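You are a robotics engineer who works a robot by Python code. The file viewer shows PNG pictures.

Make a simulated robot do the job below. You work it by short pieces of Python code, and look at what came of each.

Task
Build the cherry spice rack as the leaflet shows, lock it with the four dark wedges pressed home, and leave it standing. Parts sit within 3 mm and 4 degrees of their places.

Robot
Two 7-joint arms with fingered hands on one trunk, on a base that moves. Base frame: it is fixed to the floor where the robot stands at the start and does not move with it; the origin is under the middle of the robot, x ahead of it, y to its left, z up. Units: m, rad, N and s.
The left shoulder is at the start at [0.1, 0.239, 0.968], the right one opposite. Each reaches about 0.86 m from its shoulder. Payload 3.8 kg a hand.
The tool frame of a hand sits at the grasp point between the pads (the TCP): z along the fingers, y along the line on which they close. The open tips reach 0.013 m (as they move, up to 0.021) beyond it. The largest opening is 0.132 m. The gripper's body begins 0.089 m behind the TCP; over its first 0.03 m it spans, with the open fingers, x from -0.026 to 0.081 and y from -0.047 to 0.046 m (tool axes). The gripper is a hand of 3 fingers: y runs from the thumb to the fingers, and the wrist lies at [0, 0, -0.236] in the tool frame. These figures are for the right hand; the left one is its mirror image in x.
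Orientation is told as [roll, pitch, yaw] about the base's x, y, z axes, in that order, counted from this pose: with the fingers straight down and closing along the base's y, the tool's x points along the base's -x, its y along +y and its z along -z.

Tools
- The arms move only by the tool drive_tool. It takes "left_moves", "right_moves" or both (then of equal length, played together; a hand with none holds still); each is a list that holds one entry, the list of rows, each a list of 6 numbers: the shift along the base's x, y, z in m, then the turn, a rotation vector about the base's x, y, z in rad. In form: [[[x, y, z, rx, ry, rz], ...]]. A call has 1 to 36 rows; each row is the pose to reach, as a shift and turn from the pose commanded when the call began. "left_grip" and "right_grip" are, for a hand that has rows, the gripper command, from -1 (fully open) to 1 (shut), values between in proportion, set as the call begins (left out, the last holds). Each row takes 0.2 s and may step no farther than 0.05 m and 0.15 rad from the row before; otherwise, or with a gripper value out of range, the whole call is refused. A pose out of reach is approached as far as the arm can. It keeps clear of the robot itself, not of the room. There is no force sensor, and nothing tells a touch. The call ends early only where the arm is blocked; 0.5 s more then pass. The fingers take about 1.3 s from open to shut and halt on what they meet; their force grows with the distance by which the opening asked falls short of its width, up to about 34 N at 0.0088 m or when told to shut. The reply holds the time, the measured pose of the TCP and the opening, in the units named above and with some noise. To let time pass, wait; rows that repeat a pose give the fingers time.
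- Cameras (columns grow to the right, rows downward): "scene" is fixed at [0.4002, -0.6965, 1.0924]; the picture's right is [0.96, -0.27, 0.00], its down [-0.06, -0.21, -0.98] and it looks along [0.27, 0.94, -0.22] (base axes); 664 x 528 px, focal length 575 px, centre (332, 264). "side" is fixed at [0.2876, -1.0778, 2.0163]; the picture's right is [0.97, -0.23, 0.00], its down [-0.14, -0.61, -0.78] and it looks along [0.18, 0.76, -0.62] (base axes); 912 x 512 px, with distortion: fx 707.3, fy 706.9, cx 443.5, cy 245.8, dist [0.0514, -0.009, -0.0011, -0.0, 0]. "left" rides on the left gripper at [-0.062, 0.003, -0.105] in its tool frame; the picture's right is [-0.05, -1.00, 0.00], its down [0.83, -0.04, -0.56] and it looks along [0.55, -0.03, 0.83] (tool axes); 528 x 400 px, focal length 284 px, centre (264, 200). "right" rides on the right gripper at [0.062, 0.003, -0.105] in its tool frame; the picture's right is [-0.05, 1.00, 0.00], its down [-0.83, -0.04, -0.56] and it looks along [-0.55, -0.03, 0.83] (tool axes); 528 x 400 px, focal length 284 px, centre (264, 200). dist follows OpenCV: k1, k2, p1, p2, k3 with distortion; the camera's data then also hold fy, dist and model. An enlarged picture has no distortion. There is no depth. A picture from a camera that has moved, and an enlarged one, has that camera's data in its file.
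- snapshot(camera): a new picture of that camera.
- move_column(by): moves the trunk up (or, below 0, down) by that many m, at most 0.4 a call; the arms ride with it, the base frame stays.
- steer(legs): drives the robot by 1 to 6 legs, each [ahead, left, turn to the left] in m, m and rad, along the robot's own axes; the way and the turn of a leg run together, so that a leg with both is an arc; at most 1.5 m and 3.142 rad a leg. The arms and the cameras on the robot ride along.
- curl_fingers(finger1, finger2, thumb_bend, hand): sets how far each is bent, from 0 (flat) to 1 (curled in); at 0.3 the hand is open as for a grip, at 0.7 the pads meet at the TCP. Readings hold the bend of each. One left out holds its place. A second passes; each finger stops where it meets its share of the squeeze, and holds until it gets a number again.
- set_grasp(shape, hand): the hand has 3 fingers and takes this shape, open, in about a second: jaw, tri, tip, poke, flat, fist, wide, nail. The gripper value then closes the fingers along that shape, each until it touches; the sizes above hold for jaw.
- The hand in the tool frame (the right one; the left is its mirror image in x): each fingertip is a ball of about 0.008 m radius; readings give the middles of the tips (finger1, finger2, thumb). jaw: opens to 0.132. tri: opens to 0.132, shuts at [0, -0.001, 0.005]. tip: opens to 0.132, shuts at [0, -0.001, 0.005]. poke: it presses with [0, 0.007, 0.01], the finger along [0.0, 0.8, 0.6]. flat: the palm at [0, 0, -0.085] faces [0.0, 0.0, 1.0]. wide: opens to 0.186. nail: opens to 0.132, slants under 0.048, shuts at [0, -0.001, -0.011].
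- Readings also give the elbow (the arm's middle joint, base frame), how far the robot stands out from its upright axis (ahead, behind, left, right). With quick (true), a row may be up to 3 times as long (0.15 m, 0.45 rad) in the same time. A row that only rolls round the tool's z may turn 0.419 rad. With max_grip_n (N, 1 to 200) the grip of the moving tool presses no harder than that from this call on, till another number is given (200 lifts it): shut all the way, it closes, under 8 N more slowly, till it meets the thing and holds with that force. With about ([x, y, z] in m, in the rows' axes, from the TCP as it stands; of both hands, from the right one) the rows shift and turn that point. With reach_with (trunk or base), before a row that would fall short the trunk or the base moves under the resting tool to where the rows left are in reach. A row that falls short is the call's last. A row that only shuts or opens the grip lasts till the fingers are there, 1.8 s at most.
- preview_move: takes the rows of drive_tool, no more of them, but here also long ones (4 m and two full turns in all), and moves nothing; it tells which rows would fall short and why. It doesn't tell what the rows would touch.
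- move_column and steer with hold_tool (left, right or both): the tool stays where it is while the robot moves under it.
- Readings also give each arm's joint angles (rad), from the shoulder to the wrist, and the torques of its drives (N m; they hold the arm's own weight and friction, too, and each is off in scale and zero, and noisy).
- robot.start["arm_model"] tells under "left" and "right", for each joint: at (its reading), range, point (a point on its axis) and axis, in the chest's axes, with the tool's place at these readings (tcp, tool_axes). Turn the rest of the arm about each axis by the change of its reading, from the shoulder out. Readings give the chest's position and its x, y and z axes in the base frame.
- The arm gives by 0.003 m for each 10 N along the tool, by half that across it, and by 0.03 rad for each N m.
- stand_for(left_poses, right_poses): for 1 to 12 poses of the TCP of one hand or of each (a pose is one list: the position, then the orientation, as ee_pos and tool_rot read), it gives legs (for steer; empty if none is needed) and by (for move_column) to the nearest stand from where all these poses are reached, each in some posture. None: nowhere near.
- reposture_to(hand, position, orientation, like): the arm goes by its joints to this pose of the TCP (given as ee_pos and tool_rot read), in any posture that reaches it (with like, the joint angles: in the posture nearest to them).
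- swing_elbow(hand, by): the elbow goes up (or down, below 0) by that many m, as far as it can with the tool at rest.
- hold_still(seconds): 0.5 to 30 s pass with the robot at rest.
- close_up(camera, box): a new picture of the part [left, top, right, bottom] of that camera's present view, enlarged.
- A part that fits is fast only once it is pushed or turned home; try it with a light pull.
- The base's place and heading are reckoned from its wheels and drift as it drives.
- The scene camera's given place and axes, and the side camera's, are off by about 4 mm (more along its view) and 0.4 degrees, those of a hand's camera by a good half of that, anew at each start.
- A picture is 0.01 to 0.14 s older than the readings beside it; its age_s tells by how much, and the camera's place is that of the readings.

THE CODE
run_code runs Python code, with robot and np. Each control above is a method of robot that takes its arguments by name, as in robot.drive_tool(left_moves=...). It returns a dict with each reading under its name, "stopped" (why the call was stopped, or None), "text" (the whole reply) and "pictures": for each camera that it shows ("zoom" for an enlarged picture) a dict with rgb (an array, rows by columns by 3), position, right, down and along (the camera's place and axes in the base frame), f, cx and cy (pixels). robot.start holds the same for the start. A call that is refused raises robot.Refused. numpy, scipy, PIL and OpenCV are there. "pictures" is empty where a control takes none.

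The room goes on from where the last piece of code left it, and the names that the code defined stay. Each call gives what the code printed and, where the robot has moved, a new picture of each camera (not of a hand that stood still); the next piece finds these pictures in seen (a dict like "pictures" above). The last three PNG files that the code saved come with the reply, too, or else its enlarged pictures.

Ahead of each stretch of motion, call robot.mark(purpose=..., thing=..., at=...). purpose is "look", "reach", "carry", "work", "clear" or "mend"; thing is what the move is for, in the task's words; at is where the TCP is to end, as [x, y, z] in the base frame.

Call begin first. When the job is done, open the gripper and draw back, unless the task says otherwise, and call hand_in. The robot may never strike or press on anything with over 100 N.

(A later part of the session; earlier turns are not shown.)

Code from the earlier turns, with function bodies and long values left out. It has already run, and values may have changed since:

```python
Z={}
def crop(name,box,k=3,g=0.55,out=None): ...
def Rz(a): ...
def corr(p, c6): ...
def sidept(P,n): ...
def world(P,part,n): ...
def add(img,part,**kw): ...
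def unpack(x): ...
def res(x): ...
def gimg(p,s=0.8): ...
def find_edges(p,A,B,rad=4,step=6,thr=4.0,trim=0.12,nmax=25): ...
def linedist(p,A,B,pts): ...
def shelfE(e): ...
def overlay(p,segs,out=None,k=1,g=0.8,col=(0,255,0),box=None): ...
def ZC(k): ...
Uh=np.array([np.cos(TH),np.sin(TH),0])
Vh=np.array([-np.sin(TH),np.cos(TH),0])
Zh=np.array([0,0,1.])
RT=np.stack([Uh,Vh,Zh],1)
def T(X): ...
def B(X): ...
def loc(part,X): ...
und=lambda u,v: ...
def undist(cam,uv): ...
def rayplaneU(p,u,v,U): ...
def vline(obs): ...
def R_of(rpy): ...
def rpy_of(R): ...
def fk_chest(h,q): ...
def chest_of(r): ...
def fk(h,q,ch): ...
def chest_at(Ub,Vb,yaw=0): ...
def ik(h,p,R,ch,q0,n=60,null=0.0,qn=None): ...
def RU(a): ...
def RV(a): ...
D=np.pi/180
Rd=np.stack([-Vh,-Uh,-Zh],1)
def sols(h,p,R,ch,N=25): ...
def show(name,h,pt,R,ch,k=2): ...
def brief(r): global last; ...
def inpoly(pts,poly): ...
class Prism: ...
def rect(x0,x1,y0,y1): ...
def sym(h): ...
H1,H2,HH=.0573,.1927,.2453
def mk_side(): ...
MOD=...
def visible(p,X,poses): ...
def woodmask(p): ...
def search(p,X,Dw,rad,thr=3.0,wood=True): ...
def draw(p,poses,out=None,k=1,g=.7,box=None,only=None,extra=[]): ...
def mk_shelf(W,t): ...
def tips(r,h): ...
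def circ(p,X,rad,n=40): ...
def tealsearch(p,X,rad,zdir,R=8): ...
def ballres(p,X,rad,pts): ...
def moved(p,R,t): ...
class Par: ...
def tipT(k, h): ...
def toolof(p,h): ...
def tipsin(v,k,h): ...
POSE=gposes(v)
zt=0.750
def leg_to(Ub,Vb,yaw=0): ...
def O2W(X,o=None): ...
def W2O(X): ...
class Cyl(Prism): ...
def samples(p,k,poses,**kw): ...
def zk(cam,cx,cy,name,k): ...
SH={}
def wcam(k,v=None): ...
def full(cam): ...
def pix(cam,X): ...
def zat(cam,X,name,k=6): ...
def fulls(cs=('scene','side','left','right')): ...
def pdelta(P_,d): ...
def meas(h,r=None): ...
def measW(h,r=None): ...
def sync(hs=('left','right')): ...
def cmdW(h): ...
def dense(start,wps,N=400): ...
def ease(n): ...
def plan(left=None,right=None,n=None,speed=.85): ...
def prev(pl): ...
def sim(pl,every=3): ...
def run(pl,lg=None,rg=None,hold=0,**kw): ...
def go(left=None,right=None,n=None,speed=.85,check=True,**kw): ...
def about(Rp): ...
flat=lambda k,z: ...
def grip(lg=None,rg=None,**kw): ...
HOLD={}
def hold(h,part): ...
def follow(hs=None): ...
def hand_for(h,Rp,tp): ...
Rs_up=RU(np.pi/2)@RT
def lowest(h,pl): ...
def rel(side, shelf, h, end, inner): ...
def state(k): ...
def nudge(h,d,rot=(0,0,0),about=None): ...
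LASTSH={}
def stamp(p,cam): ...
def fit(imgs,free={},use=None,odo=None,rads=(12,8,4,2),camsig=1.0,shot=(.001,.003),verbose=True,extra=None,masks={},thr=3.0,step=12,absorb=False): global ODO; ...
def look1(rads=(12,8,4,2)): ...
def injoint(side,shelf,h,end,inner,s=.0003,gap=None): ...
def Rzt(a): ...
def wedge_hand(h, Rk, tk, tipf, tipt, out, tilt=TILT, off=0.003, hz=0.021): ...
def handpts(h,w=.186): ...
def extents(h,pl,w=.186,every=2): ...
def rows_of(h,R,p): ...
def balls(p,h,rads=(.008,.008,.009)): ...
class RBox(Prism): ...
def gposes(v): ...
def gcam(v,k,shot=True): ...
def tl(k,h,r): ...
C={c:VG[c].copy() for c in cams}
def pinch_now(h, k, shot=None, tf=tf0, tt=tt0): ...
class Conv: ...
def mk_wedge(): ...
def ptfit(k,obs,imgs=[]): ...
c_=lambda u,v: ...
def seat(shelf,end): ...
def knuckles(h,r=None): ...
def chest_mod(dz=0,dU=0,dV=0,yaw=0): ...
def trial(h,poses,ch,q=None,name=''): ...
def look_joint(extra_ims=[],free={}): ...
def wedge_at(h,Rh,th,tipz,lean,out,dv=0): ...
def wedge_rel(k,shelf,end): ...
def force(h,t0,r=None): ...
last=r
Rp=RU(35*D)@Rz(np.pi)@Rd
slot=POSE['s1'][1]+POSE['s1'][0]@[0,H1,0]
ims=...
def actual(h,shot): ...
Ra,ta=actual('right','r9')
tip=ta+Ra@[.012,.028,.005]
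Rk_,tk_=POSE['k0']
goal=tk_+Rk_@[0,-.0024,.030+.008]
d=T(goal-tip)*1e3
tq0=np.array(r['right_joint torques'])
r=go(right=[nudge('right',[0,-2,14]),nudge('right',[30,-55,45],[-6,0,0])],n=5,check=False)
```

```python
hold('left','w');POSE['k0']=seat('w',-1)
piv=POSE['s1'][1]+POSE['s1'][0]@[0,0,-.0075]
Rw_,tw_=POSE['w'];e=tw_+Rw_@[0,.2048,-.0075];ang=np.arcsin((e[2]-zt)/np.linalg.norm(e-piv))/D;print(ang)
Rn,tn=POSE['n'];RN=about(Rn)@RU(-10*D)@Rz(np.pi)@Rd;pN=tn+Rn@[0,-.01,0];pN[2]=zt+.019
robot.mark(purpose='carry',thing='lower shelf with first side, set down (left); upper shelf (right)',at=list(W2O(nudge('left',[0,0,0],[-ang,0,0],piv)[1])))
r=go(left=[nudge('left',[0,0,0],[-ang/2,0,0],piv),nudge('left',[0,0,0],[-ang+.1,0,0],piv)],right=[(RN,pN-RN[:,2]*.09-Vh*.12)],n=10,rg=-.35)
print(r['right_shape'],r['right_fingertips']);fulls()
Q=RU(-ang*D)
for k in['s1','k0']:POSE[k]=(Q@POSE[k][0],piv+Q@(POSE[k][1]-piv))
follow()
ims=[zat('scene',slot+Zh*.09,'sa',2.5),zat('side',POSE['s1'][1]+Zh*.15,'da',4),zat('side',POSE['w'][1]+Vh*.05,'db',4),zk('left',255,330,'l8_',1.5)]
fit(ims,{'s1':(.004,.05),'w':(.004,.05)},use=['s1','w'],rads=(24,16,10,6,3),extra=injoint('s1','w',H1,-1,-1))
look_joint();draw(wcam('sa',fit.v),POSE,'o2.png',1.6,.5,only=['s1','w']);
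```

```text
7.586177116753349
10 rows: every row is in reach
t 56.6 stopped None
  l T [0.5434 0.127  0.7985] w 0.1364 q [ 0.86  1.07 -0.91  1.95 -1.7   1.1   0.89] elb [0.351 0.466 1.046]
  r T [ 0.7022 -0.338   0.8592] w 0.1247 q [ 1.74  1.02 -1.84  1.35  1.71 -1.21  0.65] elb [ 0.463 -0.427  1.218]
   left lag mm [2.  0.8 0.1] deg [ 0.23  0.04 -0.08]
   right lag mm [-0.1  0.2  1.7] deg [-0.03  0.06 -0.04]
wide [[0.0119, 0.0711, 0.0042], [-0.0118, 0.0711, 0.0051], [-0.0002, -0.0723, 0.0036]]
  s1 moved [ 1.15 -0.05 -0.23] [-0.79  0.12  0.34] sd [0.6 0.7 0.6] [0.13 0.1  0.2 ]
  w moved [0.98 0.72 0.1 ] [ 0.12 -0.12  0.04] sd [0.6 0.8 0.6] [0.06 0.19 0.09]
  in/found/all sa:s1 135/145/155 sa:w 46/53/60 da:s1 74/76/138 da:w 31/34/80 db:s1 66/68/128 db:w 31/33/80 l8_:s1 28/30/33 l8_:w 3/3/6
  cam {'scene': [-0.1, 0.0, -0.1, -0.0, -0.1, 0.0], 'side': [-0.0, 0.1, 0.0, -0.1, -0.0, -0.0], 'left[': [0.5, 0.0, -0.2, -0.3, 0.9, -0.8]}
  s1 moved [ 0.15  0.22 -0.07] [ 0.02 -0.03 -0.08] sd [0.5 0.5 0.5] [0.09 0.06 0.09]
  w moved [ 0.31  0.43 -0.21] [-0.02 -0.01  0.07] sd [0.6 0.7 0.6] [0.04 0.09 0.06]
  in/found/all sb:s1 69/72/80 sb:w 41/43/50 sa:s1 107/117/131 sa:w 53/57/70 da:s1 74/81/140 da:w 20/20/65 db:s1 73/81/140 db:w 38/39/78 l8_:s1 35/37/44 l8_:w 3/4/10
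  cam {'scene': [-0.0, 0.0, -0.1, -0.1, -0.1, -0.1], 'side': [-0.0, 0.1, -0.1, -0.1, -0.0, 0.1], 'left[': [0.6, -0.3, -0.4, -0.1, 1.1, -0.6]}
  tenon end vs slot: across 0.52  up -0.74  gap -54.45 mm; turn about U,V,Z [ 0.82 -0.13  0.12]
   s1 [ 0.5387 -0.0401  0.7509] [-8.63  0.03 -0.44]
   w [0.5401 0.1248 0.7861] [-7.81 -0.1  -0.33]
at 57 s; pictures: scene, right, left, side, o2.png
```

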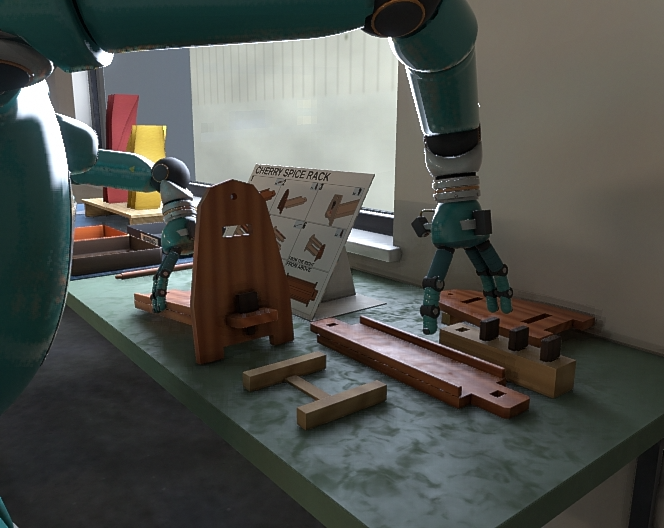

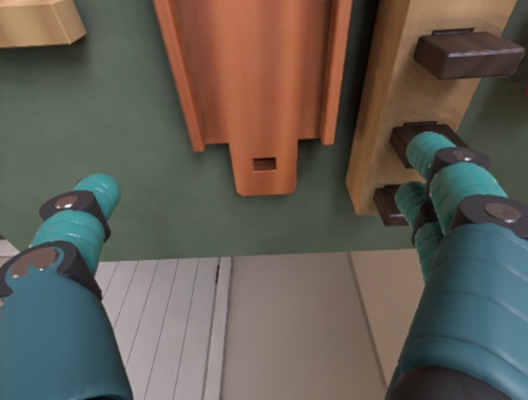

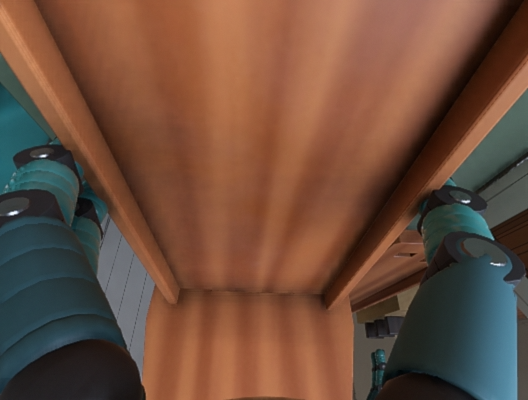

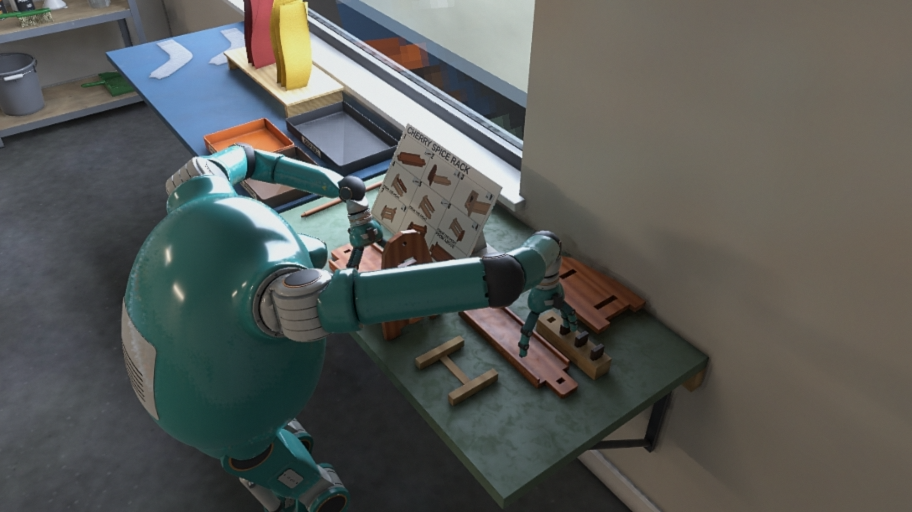

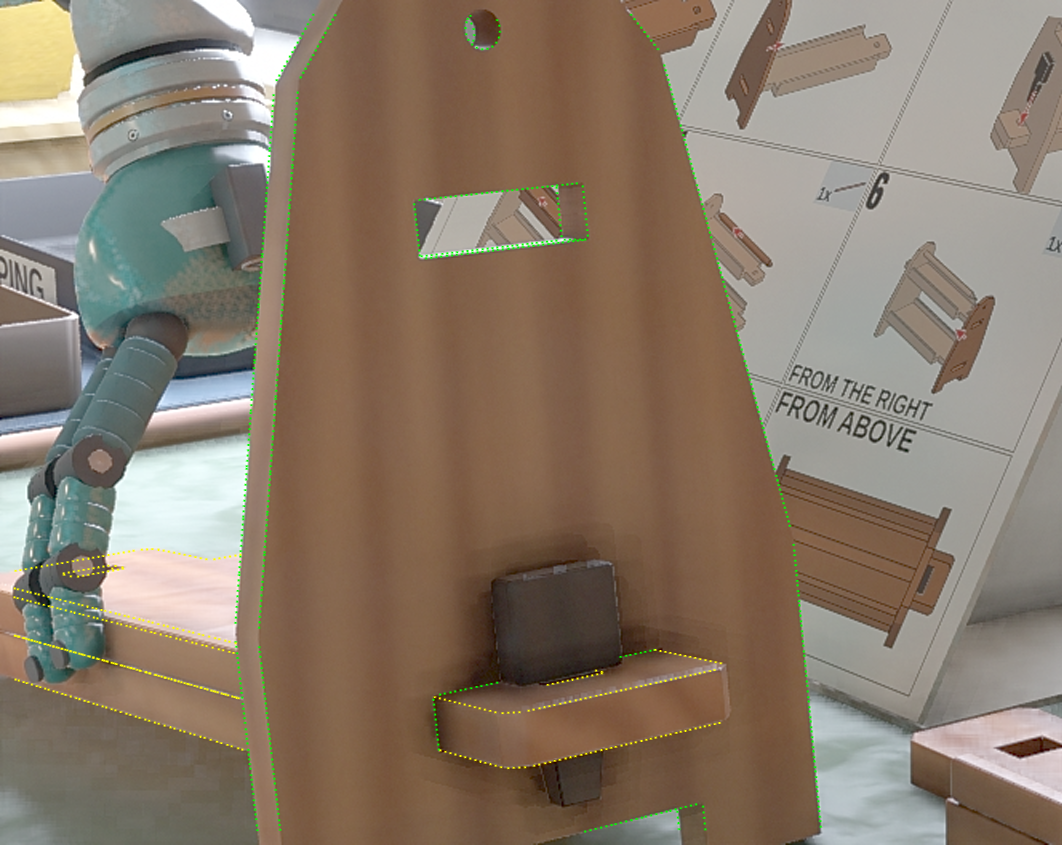

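```python
robot.mark(purpose='clear',thing='lower shelf',at=list(W2O(B([.60,.37,.93]))))
r=go(left=[nudge('left',[0,0,-.5])],n=1,check=False)
r=grip(lg=-.85);del HOLD['left']
Rrod=np.stack([-Uh,Vh,-Zh],1)
Rl,pl_=cmdW('left')
pl=plan(left=[(Rl,pl_+B([0,.025,.06])),(Rrod,B([.60,.385,.93]))]);extents('left',pl,.175,3);sim(pl,6)
if prev(pl):
    r=run(pl)
    robot.mark(purpose='reach',thing='upper shelf',at=list(W2O(pN)))
    lg=leg_to(0.14,0.12);print(lg)
    r=robot.steer(legs=[lg]);brief(r);print(r['robot x, y, heading']);sync();fulls()
```

```text
t 56.8 stopped None
  l T [0.5433 0.1269 0.7985] w 0.1364 q [ 0.86  1.07 -0.91  1.94 -1.7   1.1   0.89] elb [0.351 0.466 1.046]
  r T [ 0.7021 -0.338   0.8593] w 0.1247 q [ 1.74  1.02 -1.84  1.35  1.71 -1.21  0.65] elb [ 0.463 -0.427  1.218]
   left lag mm [2.  0.7 0.6] deg [0.23 0.04 0.09]
t 58.2 stopped None
  l T [0.5415 0.1257 0.7976] w 0.1723 q [ 0.86  1.06 -0.91  1.95 -1.71  1.1   0.9 ] elb [0.353 0.463 1.044]
  r T [ 0.7019 -0.338   0.8591] w 0.1247 q [ 1.74  1.02 -1.84  1.35  1.71 -1.21  0.65] elb [ 0.463 -0.427  1.218]
   left [[-0.0119, 0.0945, -0.0081], [0.0126, 0.0947, -0.0085], [0.0004, -0.096, -0.0098]] [0.1, 0.11, 0.0]
    0 [0.434 0.105 0.79 ] [0.645 0.257 0.903]
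    3 [0.435 0.131 0.849] [0.651 0.299 0.968]
    6 [0.448 0.149 0.871] [0.653 0.334 0.997]
    9 [0.477 0.178 0.889] [0.646 0.365 1.017]
    12 [0.521 0.22  0.904] [0.668 0.433 1.038]
    15 [0.568 0.272 0.916] [0.68  0.484 1.048]
   l 0 [ 0.87  1.1  -0.9   1.97 -1.67  1.1   0.9 ] elb [0.35 0.47 1.05] err 0.0000
   l 6 [ 1.05  1.32 -0.86  1.92 -1.39  1.36  0.25] elb [0.35 0.5  1.14] err 0.0000
   l 12 [ 1.2   1.43 -0.97  1.79 -1.43  1.51 -0.59] elb [0.34 0.5  1.18] err 0.0000
   l 16 [ 1.24  1.49 -1.05  1.72 -1.5   1.47 -1.05] elb [0.33 0.51 1.19] err 0.0000
17 rows: every row is in reach
t 62.1 stopped None
  l T [0.6024 0.3874 0.9297] w 0.172 q [ 1.06  1.42 -0.78  1.7  -1.59  1.59 -1.05] elb [0.327 0.51  1.163]
  r T [ 0.7019 -0.338   0.8594] w 0.1247 q [ 1.74  1.02 -1.84  1.35  1.71 -1.21  0.65] elb [ 0.463 -0.427  1.218]
   left lag mm [ 2.   1.8 -0.1] deg [-0.11  0.11  0.07]
[-0.001784110794136363, 0.1388251333668761, -0.005279794592681852]
t 64.1 stopped None
  l T [0.5996 0.524  0.9304] w 0.172 q [ 1.06  1.42 -0.78  1.7  -1.59  1.59 -1.05] elb [0.327 0.647 1.162]
  r T [ 0.6965 -0.2028  0.8586] w 0.1247 q [ 1.74  1.02 -1.84  1.35  1.71 -1.21  0.65] elb [ 0.459 -0.287  1.217]
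[0.0822, 0.1668, 0.4]
at 64 s; pictures: scene, right, left, side
```

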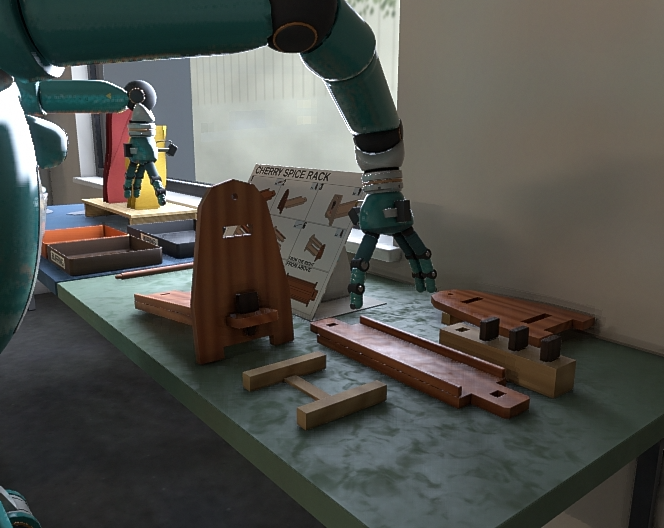

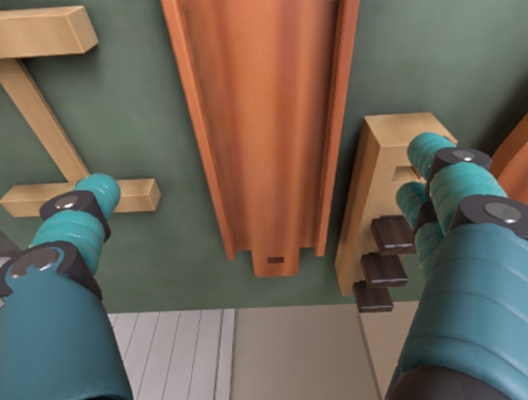

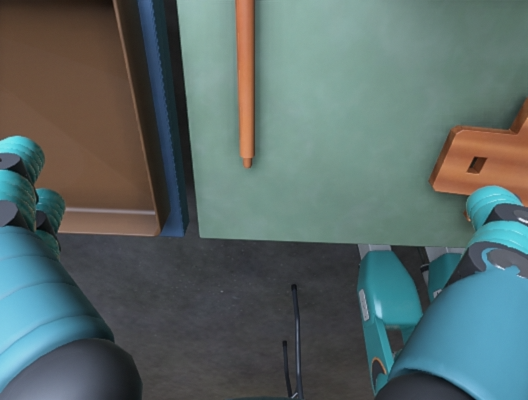

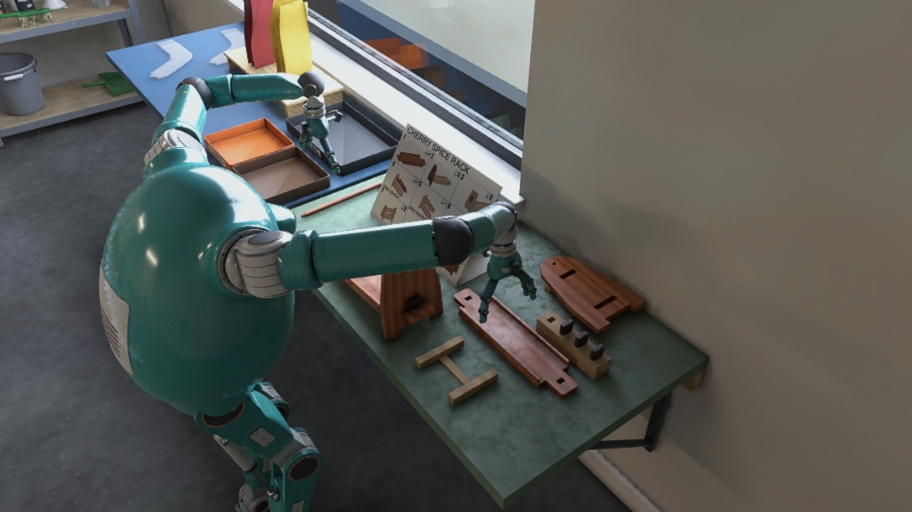

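```python
LASTSH.clear()
for k in list(SH):SH[k]=np.zeros(6)
del POSE['k0'];POSE['k0']=seat('w',-1)
ims=[zk('right',264,200,'r11',1),zk('right',280,240,'r9',3),zk('right',385,260,'r10',3),zk('left',450,160,'l8_',3),zk('left',247,130,'l9_',3),zk('left',264,200,'l10',1),
     zat('scene',slot+Zh*.09,'sa',2.8),zat('scene',POSE['w'][1]+Vh*.1,'sb',6),zat('side',slot,'da',6),zat('side',POSE['rod'][1],'db',6),zk('scene',150,272,'q3',6)]
MOD['rod']=[Cyl(.008,-.1498,.1498),Cyl(.005,.1498,.162,(False,False)),Cyl(.005,-.162,-.1498,(False,False))]
ex=lambda ps:list(injoint('s1','w',H1,-1,-1)(ps))+flat('rod',zt+.008)(ps)
fit(ims,{'s1':(.002,.02),'w':(.002,.02),'rod':[.003,.003,.001,1e-4,1e-4,.02]},use=['s1','w','n','rod','k1','k2','k3'],odo=[.004,.004,.008,.0002],shot=(.0005,.0015),rads=(16,10,6,3,2),extra=ex,camsig=.3)
rel('s1','w',H1,-1,-1);state('s1');state('w');print(T(POSE['rod'][1]),T(POSE['rod'][0][:,1]))
draw(wcam('l9_',fit.v),POSE,'o1.png',1.6,.6,only=['rod']);draw(wcam('r9',fit.v),POSE,'o2.png',1.6,.6,only=['n']);
```

```text
s1 moved [ 0.12 -0.08 -0.05] [0.54 0.06 0.04] sd [0.2 0.3 0.2] [0.17 0.1  0.08]
  w moved [-0.15 -1.24 -0.67] [-0.25  0.31 -0.07] sd [0.2 0.3 0.1] [0.02 0.06 0.04]
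  rod moved [1.45 5.14 0.02] [-0.    0.    2.53] sd [0.2 0.3 0.1] [0.01 0.01 0.11]
  ODO [-0.0013  0.     -0.0043  0.0001] sd [0.0006 0.0008 0.001  0.0002]
  in/found/all r11:n 14/14/14 r11:k1 7/9/11 r11:k2 7/7/9 r11:k3 6/6/6 r9:n 25/42/42 r9:k2 1/5/5 r9:k3 6/6/7 r10:n 4/4/4 r10:k1 12/23/32 r10:k2 14/24/26 r10:k3 14/20/22 l8_:w 70/97/109 l9_:rod 33/33/34 l10:w 27/27/34 l10:rod 23/24/24 sa:s1 125/137/157 sa:w 54/63/67 sa:n 28/28/35 sa:rod 14/14/14 sb:s1 37/39/55 sb:w 48/55/59 sb:rod 8/8/14 da:s1 74/74/101 da:w 52/53/66 da:n 53/55/69 db:rod 17/17/34 q3:s1 27/27/31 q3:w 43/53/53 q3:rod 20/22/31
  cam {'right': [0.2, -0.0, 0.4, 1.0, 0.9, 1.0], 'left[': [-0.3, 0.2, 0.1, -0.4, -1.5, 0.3], 'scene': [0.0, -0.0, 0.0, -0.0, 0.0, -0.0], 'side': [0.0, -0.0, 0.0, -0.0, 0.0, -0.0]}
  tenon end vs slot: across 0.07  up -0.17  gap -54.98 mm; turn about U,V,Z [0.03 0.13 0.  ]
   s1 [ 0.5388 -0.0402  0.7509] [-8.09  0.08 -0.39]
   w [0.54   0.1236 0.7854] [-8.06  0.21 -0.38]
[0.685  0.5408 0.758 ] [ 0.9995  0.0325 -0.    ]
at 64 s; pictures: o1.png, o2.png
```

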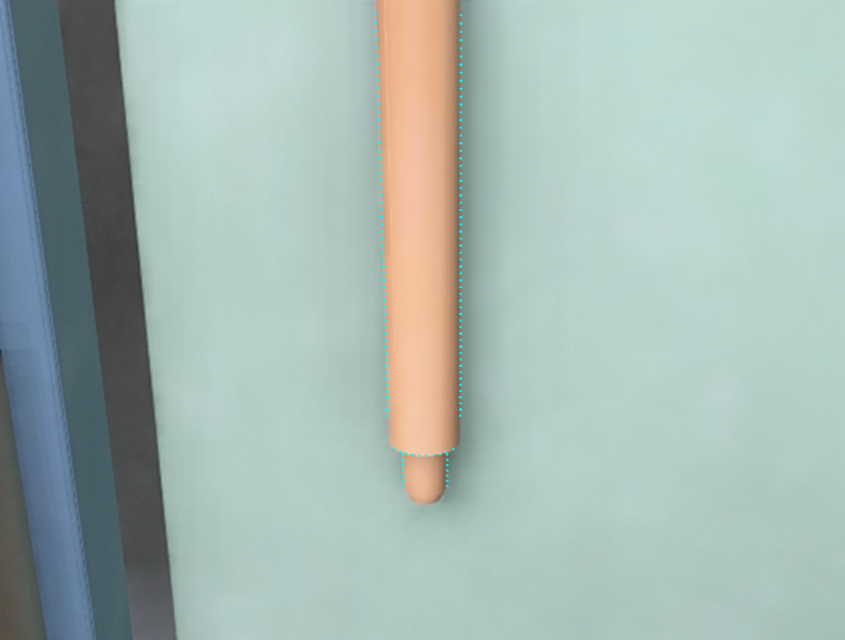

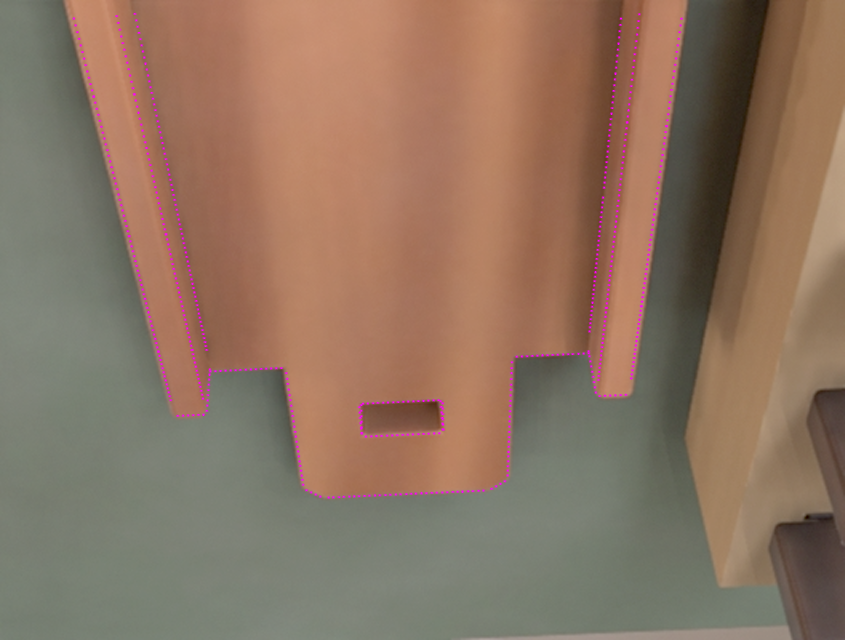

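```python
Rn,tn=POSE['n'];RN=about(Rn)@RU(-17*D)@Rz(np.pi)@Rd;pN=tn+Rn@[0,.014,0];pN[2]=zt+.019
Ra,ta=actual('right','r9');err=ta-cmdW('right')[1];print(T(err))
r=go(right=[(RN,pN-err-RN[:,2]*.035),(RN,pN-err)],n=6,rg=-.22)
r=grip(rg=1);fulls()
ims=[zk('right',264,200,'r11',1),zk('right',270,310,'r9',3),zat('scene',tn-Vh*.15,'sa',5),zat('scene',tn+Vh*.12,'sb',5),zat('side',tn-Vh*.1,'da',6)]
fit(ims,{'n':(.002,.02)},use=['n'],camsig=.3);hold('right','n')
```

```text
[0.0003 0.     0.0007]
6 rows: every row is in reach
t 65.5 stopped None
  l T [0.5982 0.5239 0.9298] w 0.172 q [ 1.06  1.42 -0.78  1.7  -1.59  1.59 -1.05] elb [0.326 0.647 1.161]
  r T [ 0.7023 -0.2075  0.7684] w 0.111 q [ 1.61  0.84 -1.91  1.17  1.6  -1.14  0.71] elb [ 0.479 -0.249  1.159]
   right lag mm [0.6 0.7 0.2] deg [-0.19  0.27 -0.15]
t 66.8 stopped None
  l T [0.5984 0.524  0.9298] w 0.172 q [ 1.06  1.42 -0.78  1.7  -1.59  1.59 -1.05] elb [0.326 0.647 1.161]
  r T [ 0.7025 -0.2078  0.7681] w 0.0943 q [ 1.61  0.84 -1.91  1.17  1.6  -1.14  0.71] elb [ 0.479 -0.249  1.159]
   right [[0.0121, 0.0541, 0.0053], [-0.0122, 0.0537, 0.0058], [0.0, -0.0566, 0.0043]] [0.42, 0.42, 0.41]
  n moved [-0.35 -0.06 -0.01] [-0.    0.28  0.06] sd [0.4 0.3 0.3] [0.03 0.08 0.05]
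  in/found/all r11:n 9/9/9 r9:n 31/40/40 sa:n 98/104/123 sb:n 43/49/63 da:n 71/74/102
  cam {'right': [0.1, -0.1, 0.5, 0.9, -0.4, -2.1], 'scene': [-0.0, -0.0, 0.0, 0.0, -0.0, -0.0], 'side': [0.0, 0.0, -0.0, 0.0, 0.1, 0.0]}
at 67 s; pictures: scene, right, side, 421_zoom.png, 422_zoom.png, 423_zoom.png
```

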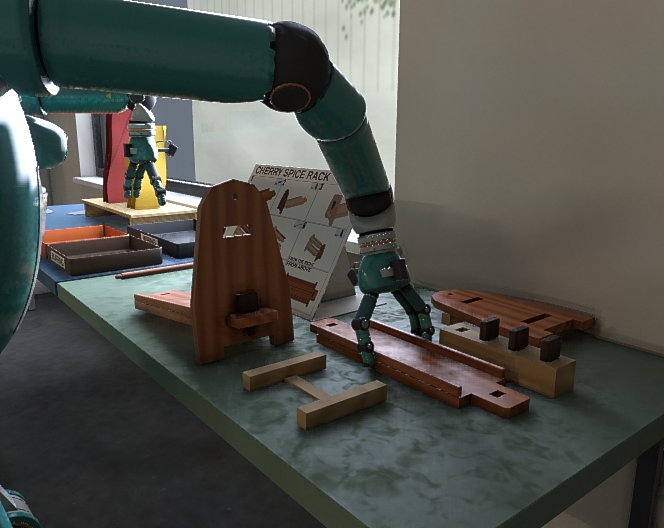

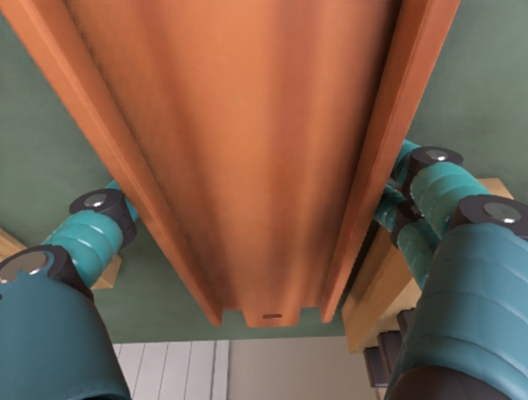

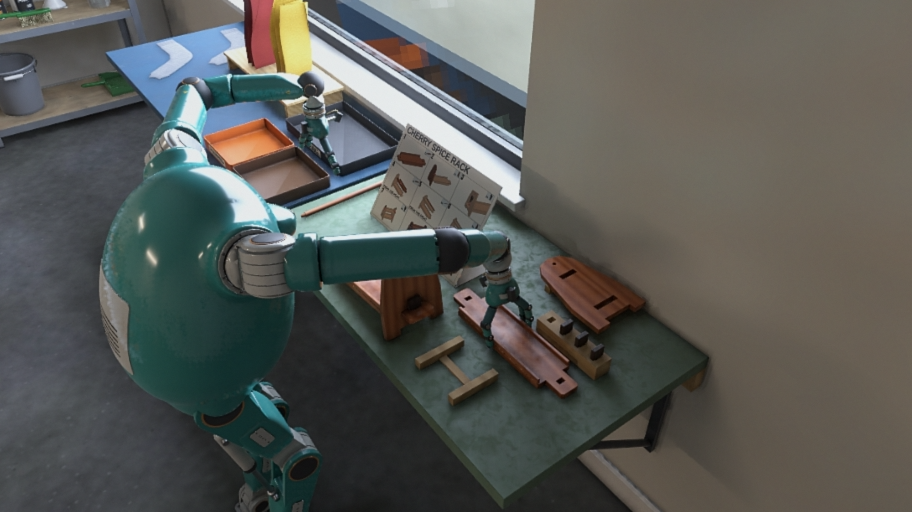

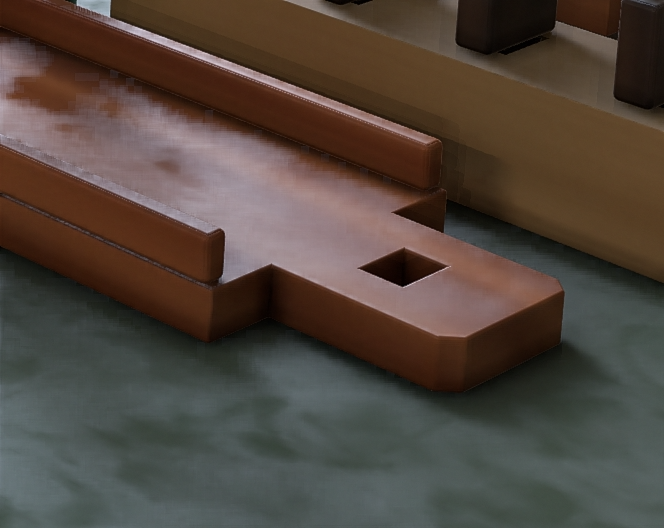

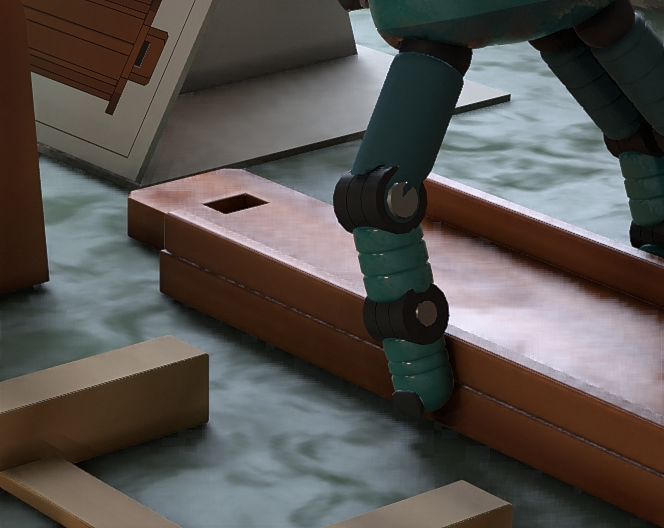

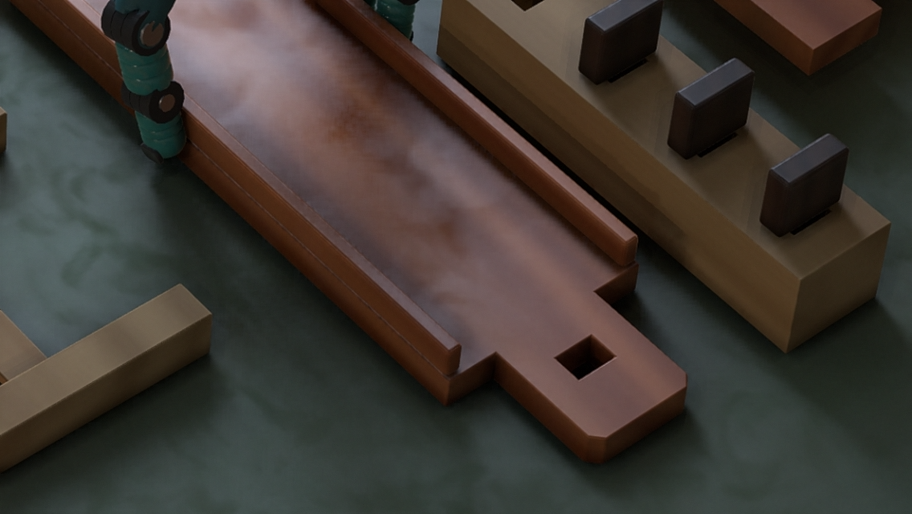

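```python
from scipy.spatial import cKDTree
_CL={}
def cloud(k,ds=.006):
    key=(k,id(MOD[k]))
    if key in _CL:return _CL[key]
    out=[]
    for pr in MOD[k]:
        if isinstance(pr,Conv):
            for a,b in pr.edges():out+=list(np.linspace(a,b,6))
            continue
        for a,b in Prism.edges(pr):out+=list(np.linspace(a,b,max(2,int(np.linalg.norm(b-a)/ds))))
        l=pr.loops[0];g=np.stack(np.meshgrid(np.arange(l[:,0].min(),l[:,0].max(),ds*1.5),np.arange(l[:,1].min(),l[:,1].max(),ds*1.5)),-1).reshape(-1,2);g=g[inpoly(g,l)]
        for z in(pr.z0,pr.z1):out+=list(np.c_[g,np.full(len(g),z)]@pr.M.T)
    _CL[key]=np.array(out);return _CL[key]
def patch(a,b,c,ds=.012):
    a,b,c=map(np.array,(a,b,c));return np.array([a+(b-a)*s+(c-a)*t for s in np.linspace(0,1,int(np.linalg.norm(b-a)/ds)+2) for t in np.linspace(0,1,int(np.linalg.norm(c-a)/ds)+2)])@RT.T
ENV={'leaflet':np.vstack([patch([.70,.015,.75],[.693,.425,.75],[.853,.016,1.015]),patch([.70,.015,.752],[.693,.425,.752],[.90,.02,.752]),patch([.90,.05,.75],[.9,.39,.75],[.84,.05,.98])]),
 'wall':patch([1.047,-.6,.75],[1.047,.19,.75],[1.047,-.6,1.4],.015),'table':patch([.405,-.543,.75],[.405,.596,.75],[1.046,-.543,.75]),
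 'rest1':np.vstack([patch([.465,v,.772],[.595,v,.772],[.465,v+.019,.772]) for v in(-.168,-.299)]),
 'trays':patch([.42,.61,.815],[1.0,.61,.815],[.42,1.0,.815],.02)}
def handcloud(h,w):
    sx=1 if h=='right' else -1;P_=[];y=w/2+.008
    for x,sg in((.012,1),(-.012,1),(0,-1)):
        pts=np.array([[x,sg*y,.005 if w<.135 else -.008],[x,sg*max(y-.012,.052),-.038],[x,sg*.03,-.085]])
        for a,b in zip(pts,pts[1:]):P_+=[np.r_[q,.011] for q in np.linspace(a,b,6)]
    P_+=[[0,yy,z,.028] for yy in(-.02,0,.02) for z in(-.112,-.135)]+[[0,0,z,.034] for z in(-.16,-.19,-.215)]+[[sx*.068,.003,-.114,.02],[sx*.06,.003,-.135,.008],[-sx*.036,0,-.115,.014],[-sx*.036,0,-.135,.014]]
    return np.array(P_)
def clear(pl,w={},skip=(),carry={},show=True):
    obs={k:cloud(k)@POSE[k][0].T+POSE[k][1] for k in POSE if k not in skip and k not in[a[0] for a in HOLD.values()]};obs.update({k:a for k,a in ENV.items() if k not in skip})
    names=np.concatenate([[k]*len(a) for k,a in obs.items()]);tree=cKDTree(np.vstack(list(obs.values())));ch=chest_of(last);bodies={}
    for h,(R,p) in pl.items():
        q=np.array(last[h+'_joint angles']);hc=handcloud(h,w.get(h,.13));log={};bodies[h]=[]
        for i in range(len(p)):
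            Ri=R[i].as_matrix();q,e=ik(h,p[i],Ri,ch,q,null=.03);J=fk(h,q,ch)[2]
            parts={'hand':(O2W(hc[:,:3]@Ri.T+p[i]),hc[:,3]),'arm':(O2W(np.vstack([np.linspace(J[1],J[3],10),np.linspace(J[3],J[5],10)])),np.r_[np.full(10,.05),np.linspace(.05,.04,10)])}
            if h in HOLD:k,Rr,tr=HOLD[h];parts[k]=(O2W((cloud(k)[::3]@Rr.T+tr)@Ri.T+p[i]),0)
            for nme,(X,rad) in parts.items():
                d,j=tree.query(X);d=d-rad;a=d.argmin();log.setdefault(nme,[]).append('%d%s'%(d[a]*1e3,names[j[a]][:2] if d[a]<.04 else ''))
        if show:
            for nme,l in log.items():print('  ',h[0],nme,' '.join(l))
            print('   end q',q.round(2),'elb',T(J[3]).round(2),'err %.4f'%e)
def shelf_goal(side,h,end,inner,gap):
    Rs,ts=POSE[side];Rg=Rs@Rs_up.T@RT
    return Rg,ts+Rs@[0,h,inner*(.0075+gap+.2048)]
gN=hand_for('right',*shelf_goal('s1',H2,-1,-1,.010));print(T(gN[1]))
R0_,p0_=cmdW('right')
wp=[(R0_,p0_+B([-.004,0,.06])),(R0_,B([.69,-.14,.93])),(Rz(4*D)@R0_,B([.68,.02,.96])),(Rz(18*D)@gN[0],B([.615,.20,.945])),(Rz(6*D)@gN[0],gN[1]+B([.02,.018,.008])),gN]
pl=plan(right=wp,speed=.7);clear(pl,{'right':.1});prev(pl)
```

```text
[0.5408 0.2224 0.9192]
   r hand 7bl 12bl 40 73 95 89 84 61 34s1 14s1 14s1 35s1 64 73 81 92 108 125 118 111 107
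   r arm 124 129 138 145 149 153 152 152 152 154 154 152 151 151 153 157 162 165 163 160 158
   r n 11ta 26bl 38k1 36s1 29s1 29s1 29s1 29s1 30s1 30s1 29s1 27s1 26s1 27s1 28s1 28s1 37s1 12s1 25s1 18s1 10s1
   end q [ 2.02 -0.01 -1.64  1.03  1.82 -1.71  1.41] elb [0.46 0.05 1.21] err 0.0000
21 rows: every row is in reach
at 67 s; pictures: scene, side
```

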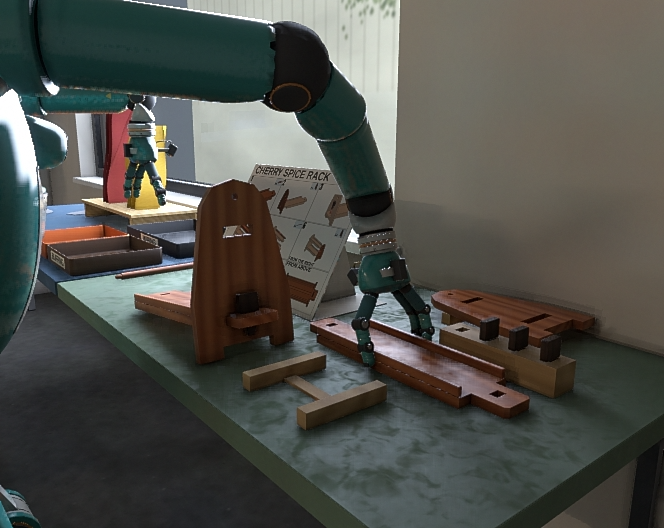

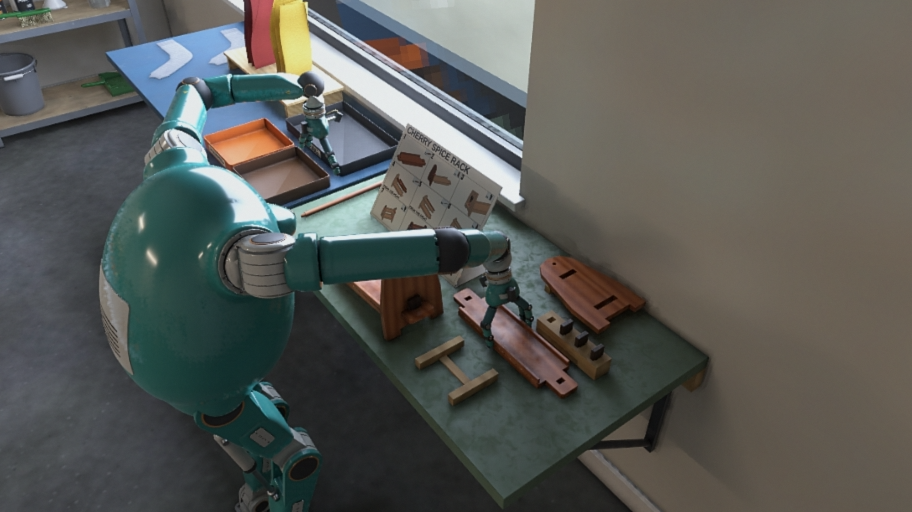

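```python
wp=[(R0_,p0_+B([-.004,0,.06])),(R0_,B([.695,-.14,.95])),(Rz(4*D)@R0_,B([.688,.01,.995])),(Rz(18*D)@gN[0],B([.62,.21,.965])),(Rz(7*D)@gN[0],gN[1]+B([.025,.024,.012])),gN]
pl=plan(right=wp,speed=.7);clear(pl,{'right':.1})
robot.mark(purpose='carry',thing='upper shelf',at=list(W2O(gN[1])))
if prev(pl):
    r=run(pl);follow();fulls()
    sl2=POSE['s1'][1]+POSE['s1'][0]@[0,H2,0]
    def look2(rads=(16,10,6,3,2),ex=None):
        ims=[zk('right',270,330,'r9',2.6),zk('right',272,325,'r10',6),zk('right',264,200,'r11',1),zat('scene',sl2,'sb',6),zat('scene',sl2-Zh*.06,'sa',2.8),zat('scene',POSE['n'][1]+Vh*.1,'sc',5),zat('side',sl2-Zh*.05,'da',6),zk('left',450,160,'l8_',2)]
        fit(ims,{'s1':(.002,.02),'w':(.002,.02),'n':(.003,.03)},use=['s1','w','n'],rads=rads,extra=lambda ps:list(injoint('s1','w',H1,-1,-1,gap=.0005)(ps))+(list(ex(ps)) if ex else []))
        rel('s1','n',H2,-1,-1);state('s1');state('w');state('n')
    look2()
    draw(wcam('r10',fit.v),POSE,'o1.png',1.8,.6,only=['s1','n']);draw(wcam('sb',fit.v),POSE,'o2.png',1.6,.6,only=['s1','n'])
```

```text
r hand 7bl 12bl 41 74 101 98 99 82 57 35s1 26s1 29s1 50 78 84 91 102 117 129 121 111 107
   r arm 124 129 139 149 156 165 171 175 179 182 182 179 175 173 172 171 173 175 172 166 161 158
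   r n 11ta 27bl 38k1 39s1 35s1 35s1 38s1 40 42 43 43 40 40 40 41 42 41 46 20s1 31s1 19s1 10s1
   end q [ 2.02 -0.01 -1.65  1.03  1.83 -1.7   1.41] elb [0.46 0.05 1.21] err 0.0000
22 rows: every row is in reach
t 71.9 stopped None
  l T [0.5985 0.5241 0.9295] w 0.172 q [ 1.05  1.41 -0.78  1.7  -1.59  1.59 -1.05] elb [0.328 0.649 1.161]
  r T [0.5422 0.2256 0.9186] w 0.0888 q [ 2.06 -0.03 -1.72  1.03  1.9  -1.66  1.39] elb [0.459 0.054 1.22 ]
   right lag mm [ 1.2  1.4 -0.5] deg [-0.12 -0.08 -0.04]
  s1 moved [0.27 0.06 0.41] [-0.05 -0.03  0.08] sd [0.5 0.5 0.5] [0.07 0.05 0.09]
  w moved [0.27 0.19 0.38] [ 0.02 -0.05  0.01] sd [0.5 0.5 0.5] [0.03 0.13 0.05]
  n moved [-1.23 -5.97 -2.69] [-0.54  0.1  -0.14] sd [0.5 0.5 0.5] [0.07 0.19 0.07]
  in/found/all r9:s1 48/52/53 r9:n 6/6/36 r10:s1 23/26/26 r10:n 14/15/71 r11:s1 16/16/16 r11:n 2/4/9 sb:s1 94/109/123 sb:n 9/17/43 sa:s1 124/128/162 sa:w 52/59/65 sa:n 9/16/41 sc:s1 41/45/51 sc:n 5/8/34 da:s1 101/106/138 da:w 70/73/86 da:n 11/22/42 l8_:w 58/61/64 l8_:n 11/19/60
  cam {'right': [-0.2, -0.9, 0.3, 1.1, 0.8, -0.8], 'scene': [0.1, -0.1, 0.4, 0.2, 0.0, 0.2], 'side': [-0.1, -0.2, -0.2, 0.2, 0.1, -0.1], 'left[': [0.5, 0.5, 0.4, -1.2, -1.9, -0.9]}
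  tenon end vs slot: across -1.75  up -1.96  gap 4.32 mm; turn about U,V,Z [-0.5   0.13 -0.23]
   s1 [ 0.5391 -0.0402  0.7513] [-8.14  0.04 -0.31]
   w [0.5402 0.1238 0.7858] [-8.04  0.16 -0.37]
   n [0.5394 0.201  0.9077] [-8.63  0.19 -0.53]
at 72 s; pictures: scene, right, side, o1.png, o2.png
```

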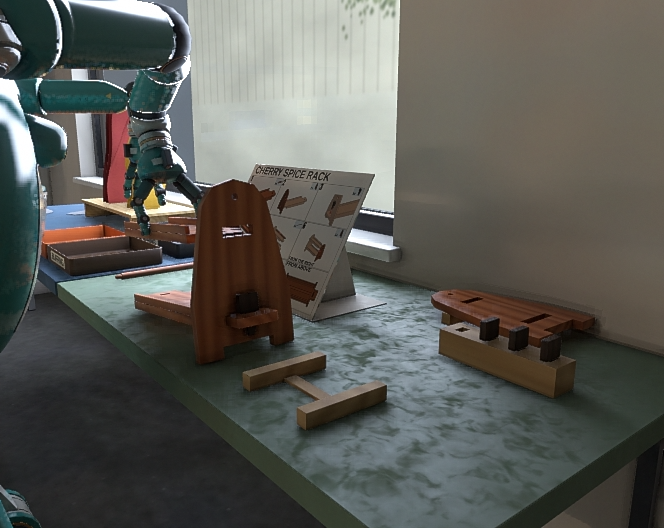

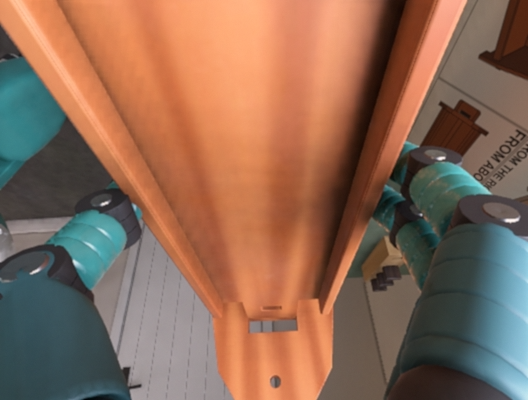

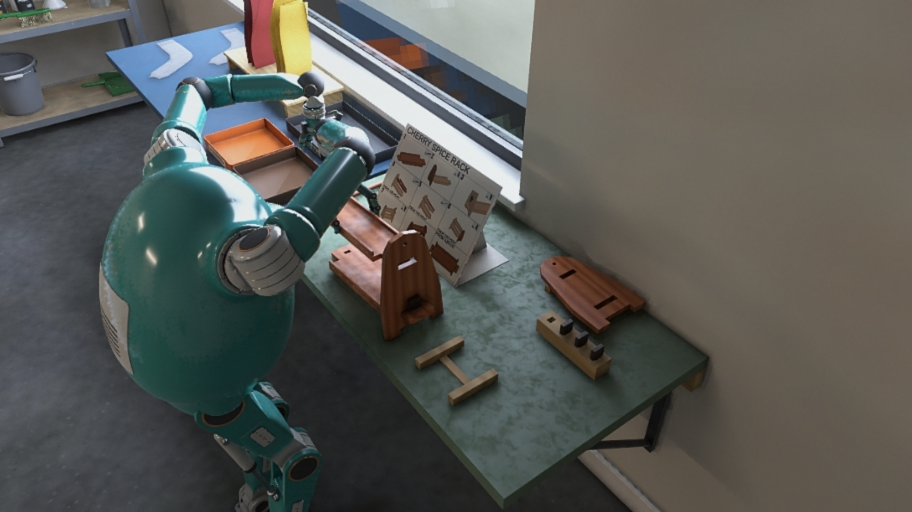

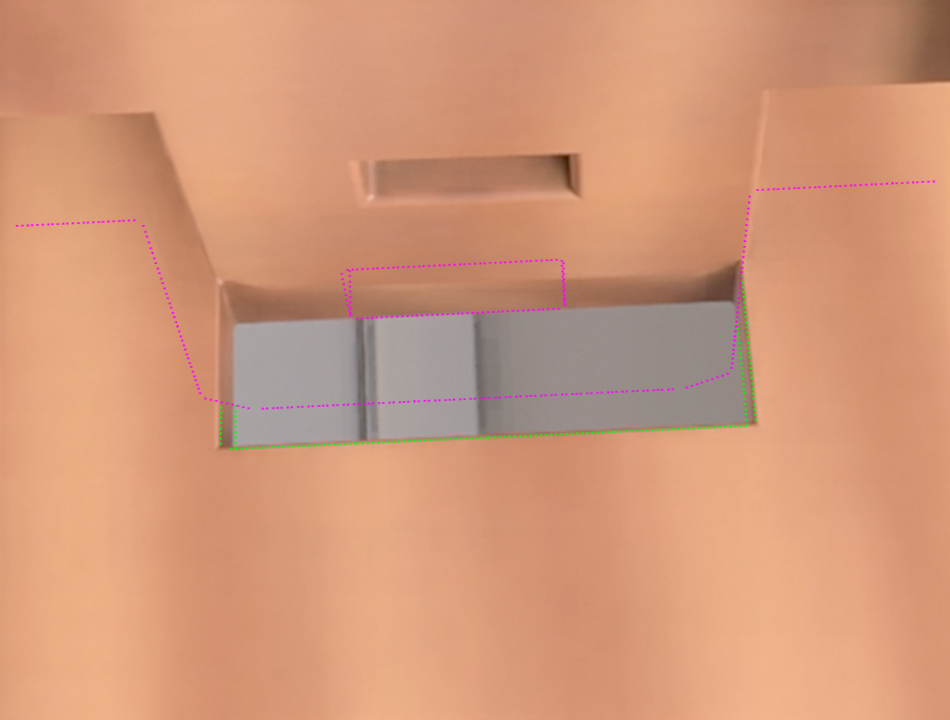

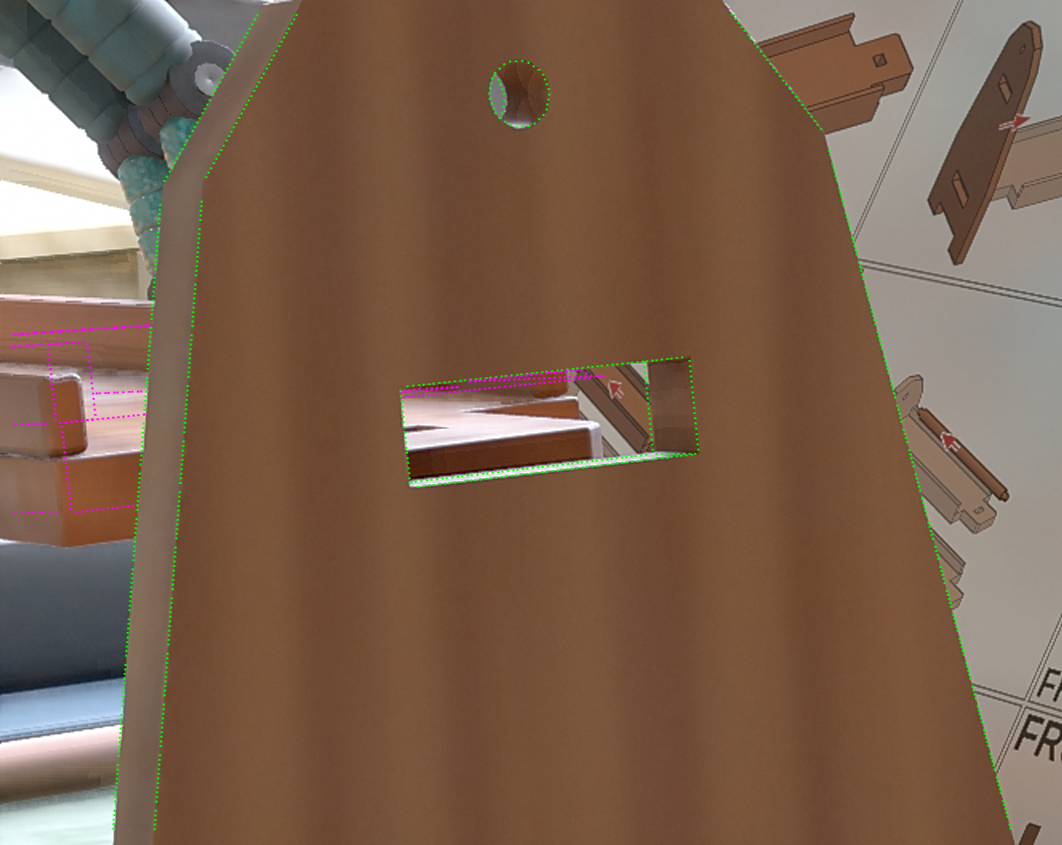

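```python
follow();E_=.2048
ptfit('n',[('r10',(-.02555,-.1498,.0075),np.array([154,113])/1.8),('r10',(.02555,-.1498,.0075),np.array([763,90])/1.8),('r10',(-.02555,-E_+.0045,.0075),np.array([219,278])/1.8),('r10',(.02555,-E_+.0045,.0075),np.array([742,260])/1.8),
 ('r10',(-.00975,-.165,.0075),np.array([348,161])/1.8),('r10',(.00975,-.165,.0075),np.array([580,153])/1.8),('sb',(-.0494,-.1498,-.0075),np.array([66,546])/1.6),('sb',(.0211,-E_,.0075),np.array([591,422])/1.6),('sb',(.0494,-.1498,.0075),np.array([578,397])/1.6)])
Rg_,pg_=cmdW('right');Rn_,tn_=POSE['n'];print(T(tn_))
Q=RU(3*D);e=tn_+Rn_@[0,-E_,0];follow();POSE['n']=(Q@POSE['n'][0],e+Q@POSE['n'][0]@[0,E_,0])
look2((24,16,10,6,3,2))
draw(wcam('r10',fit.v),POSE,'o1.png',1.5,.6,only=['s1','n']);draw(wcam('sc',fit.v),POSE,'o2.png',1.6,.6,only=['s1','n']);
```

```text
ptfit [-0.6  1.8 -2.4] [ 2.3 -0.6  0.3] rms 1.33
[0.5401 0.2088 0.908 ]
  s1 moved [ 0.1  -0.15  0.07] [ 0.06 -0.03 -0.  ] sd [0.5 0.5 0.4] [0.07 0.05 0.08]
  w moved [ 0.14 -0.16  0.02] [-0.    0.02 -0.  ] sd [0.5 0.5 0.5] [0.03 0.13 0.05]
  n moved [-0.53 -0.44 -2.02] [-0.61 -0.45  0.24] sd [0.5 0.5 0.5] [0.04 0.09 0.05]
  in/found/all r9:s1 63/69/69 r9:n 24/33/36 r10:s1 49/52/52 r10:n 50/56/69 r11:s1 20/21/21 r11:n 6/6/9 sb:s1 94/110/123 sb:n 30/37/42 sa:s1 123/127/162 sa:w 55/60/65 sa:n 35/40/43 sc:s1 38/42/50 sc:n 24/34/37 da:s1 101/106/138 da:w 71/73/86 da:n 35/36/38 l8_:w 55/62/66 l8_:n 22/30/55
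  cam {'right': [-0.6, -0.4, 1.0, 0.7, 1.2, -2.7], 'scene': [0.2, -0.2, 0.3, 0.2, 0.1, 0.1], 'side': [-0.0, -0.1, -0.1, 0.2, 0.2, 0.1], 'left[': [-0.2, 0.6, 0.2, -0.4, -0.5, -0.7]}
  tenon end vs slot: across 0.47  up -10.53  gap 12.24 mm; turn about U,V,Z [ 2.38 -0.38  0.17]
   s1 [ 0.5392 -0.0403  0.7514] [-8.08  0.01 -0.32]
   w [0.5404 0.1236 0.7858] [-8.04  0.18 -0.37]
   n [0.5405 0.2086 0.9086] [-5.7  -0.37 -0.17]
at 72 s; pictures: o1.png, o2.png
```

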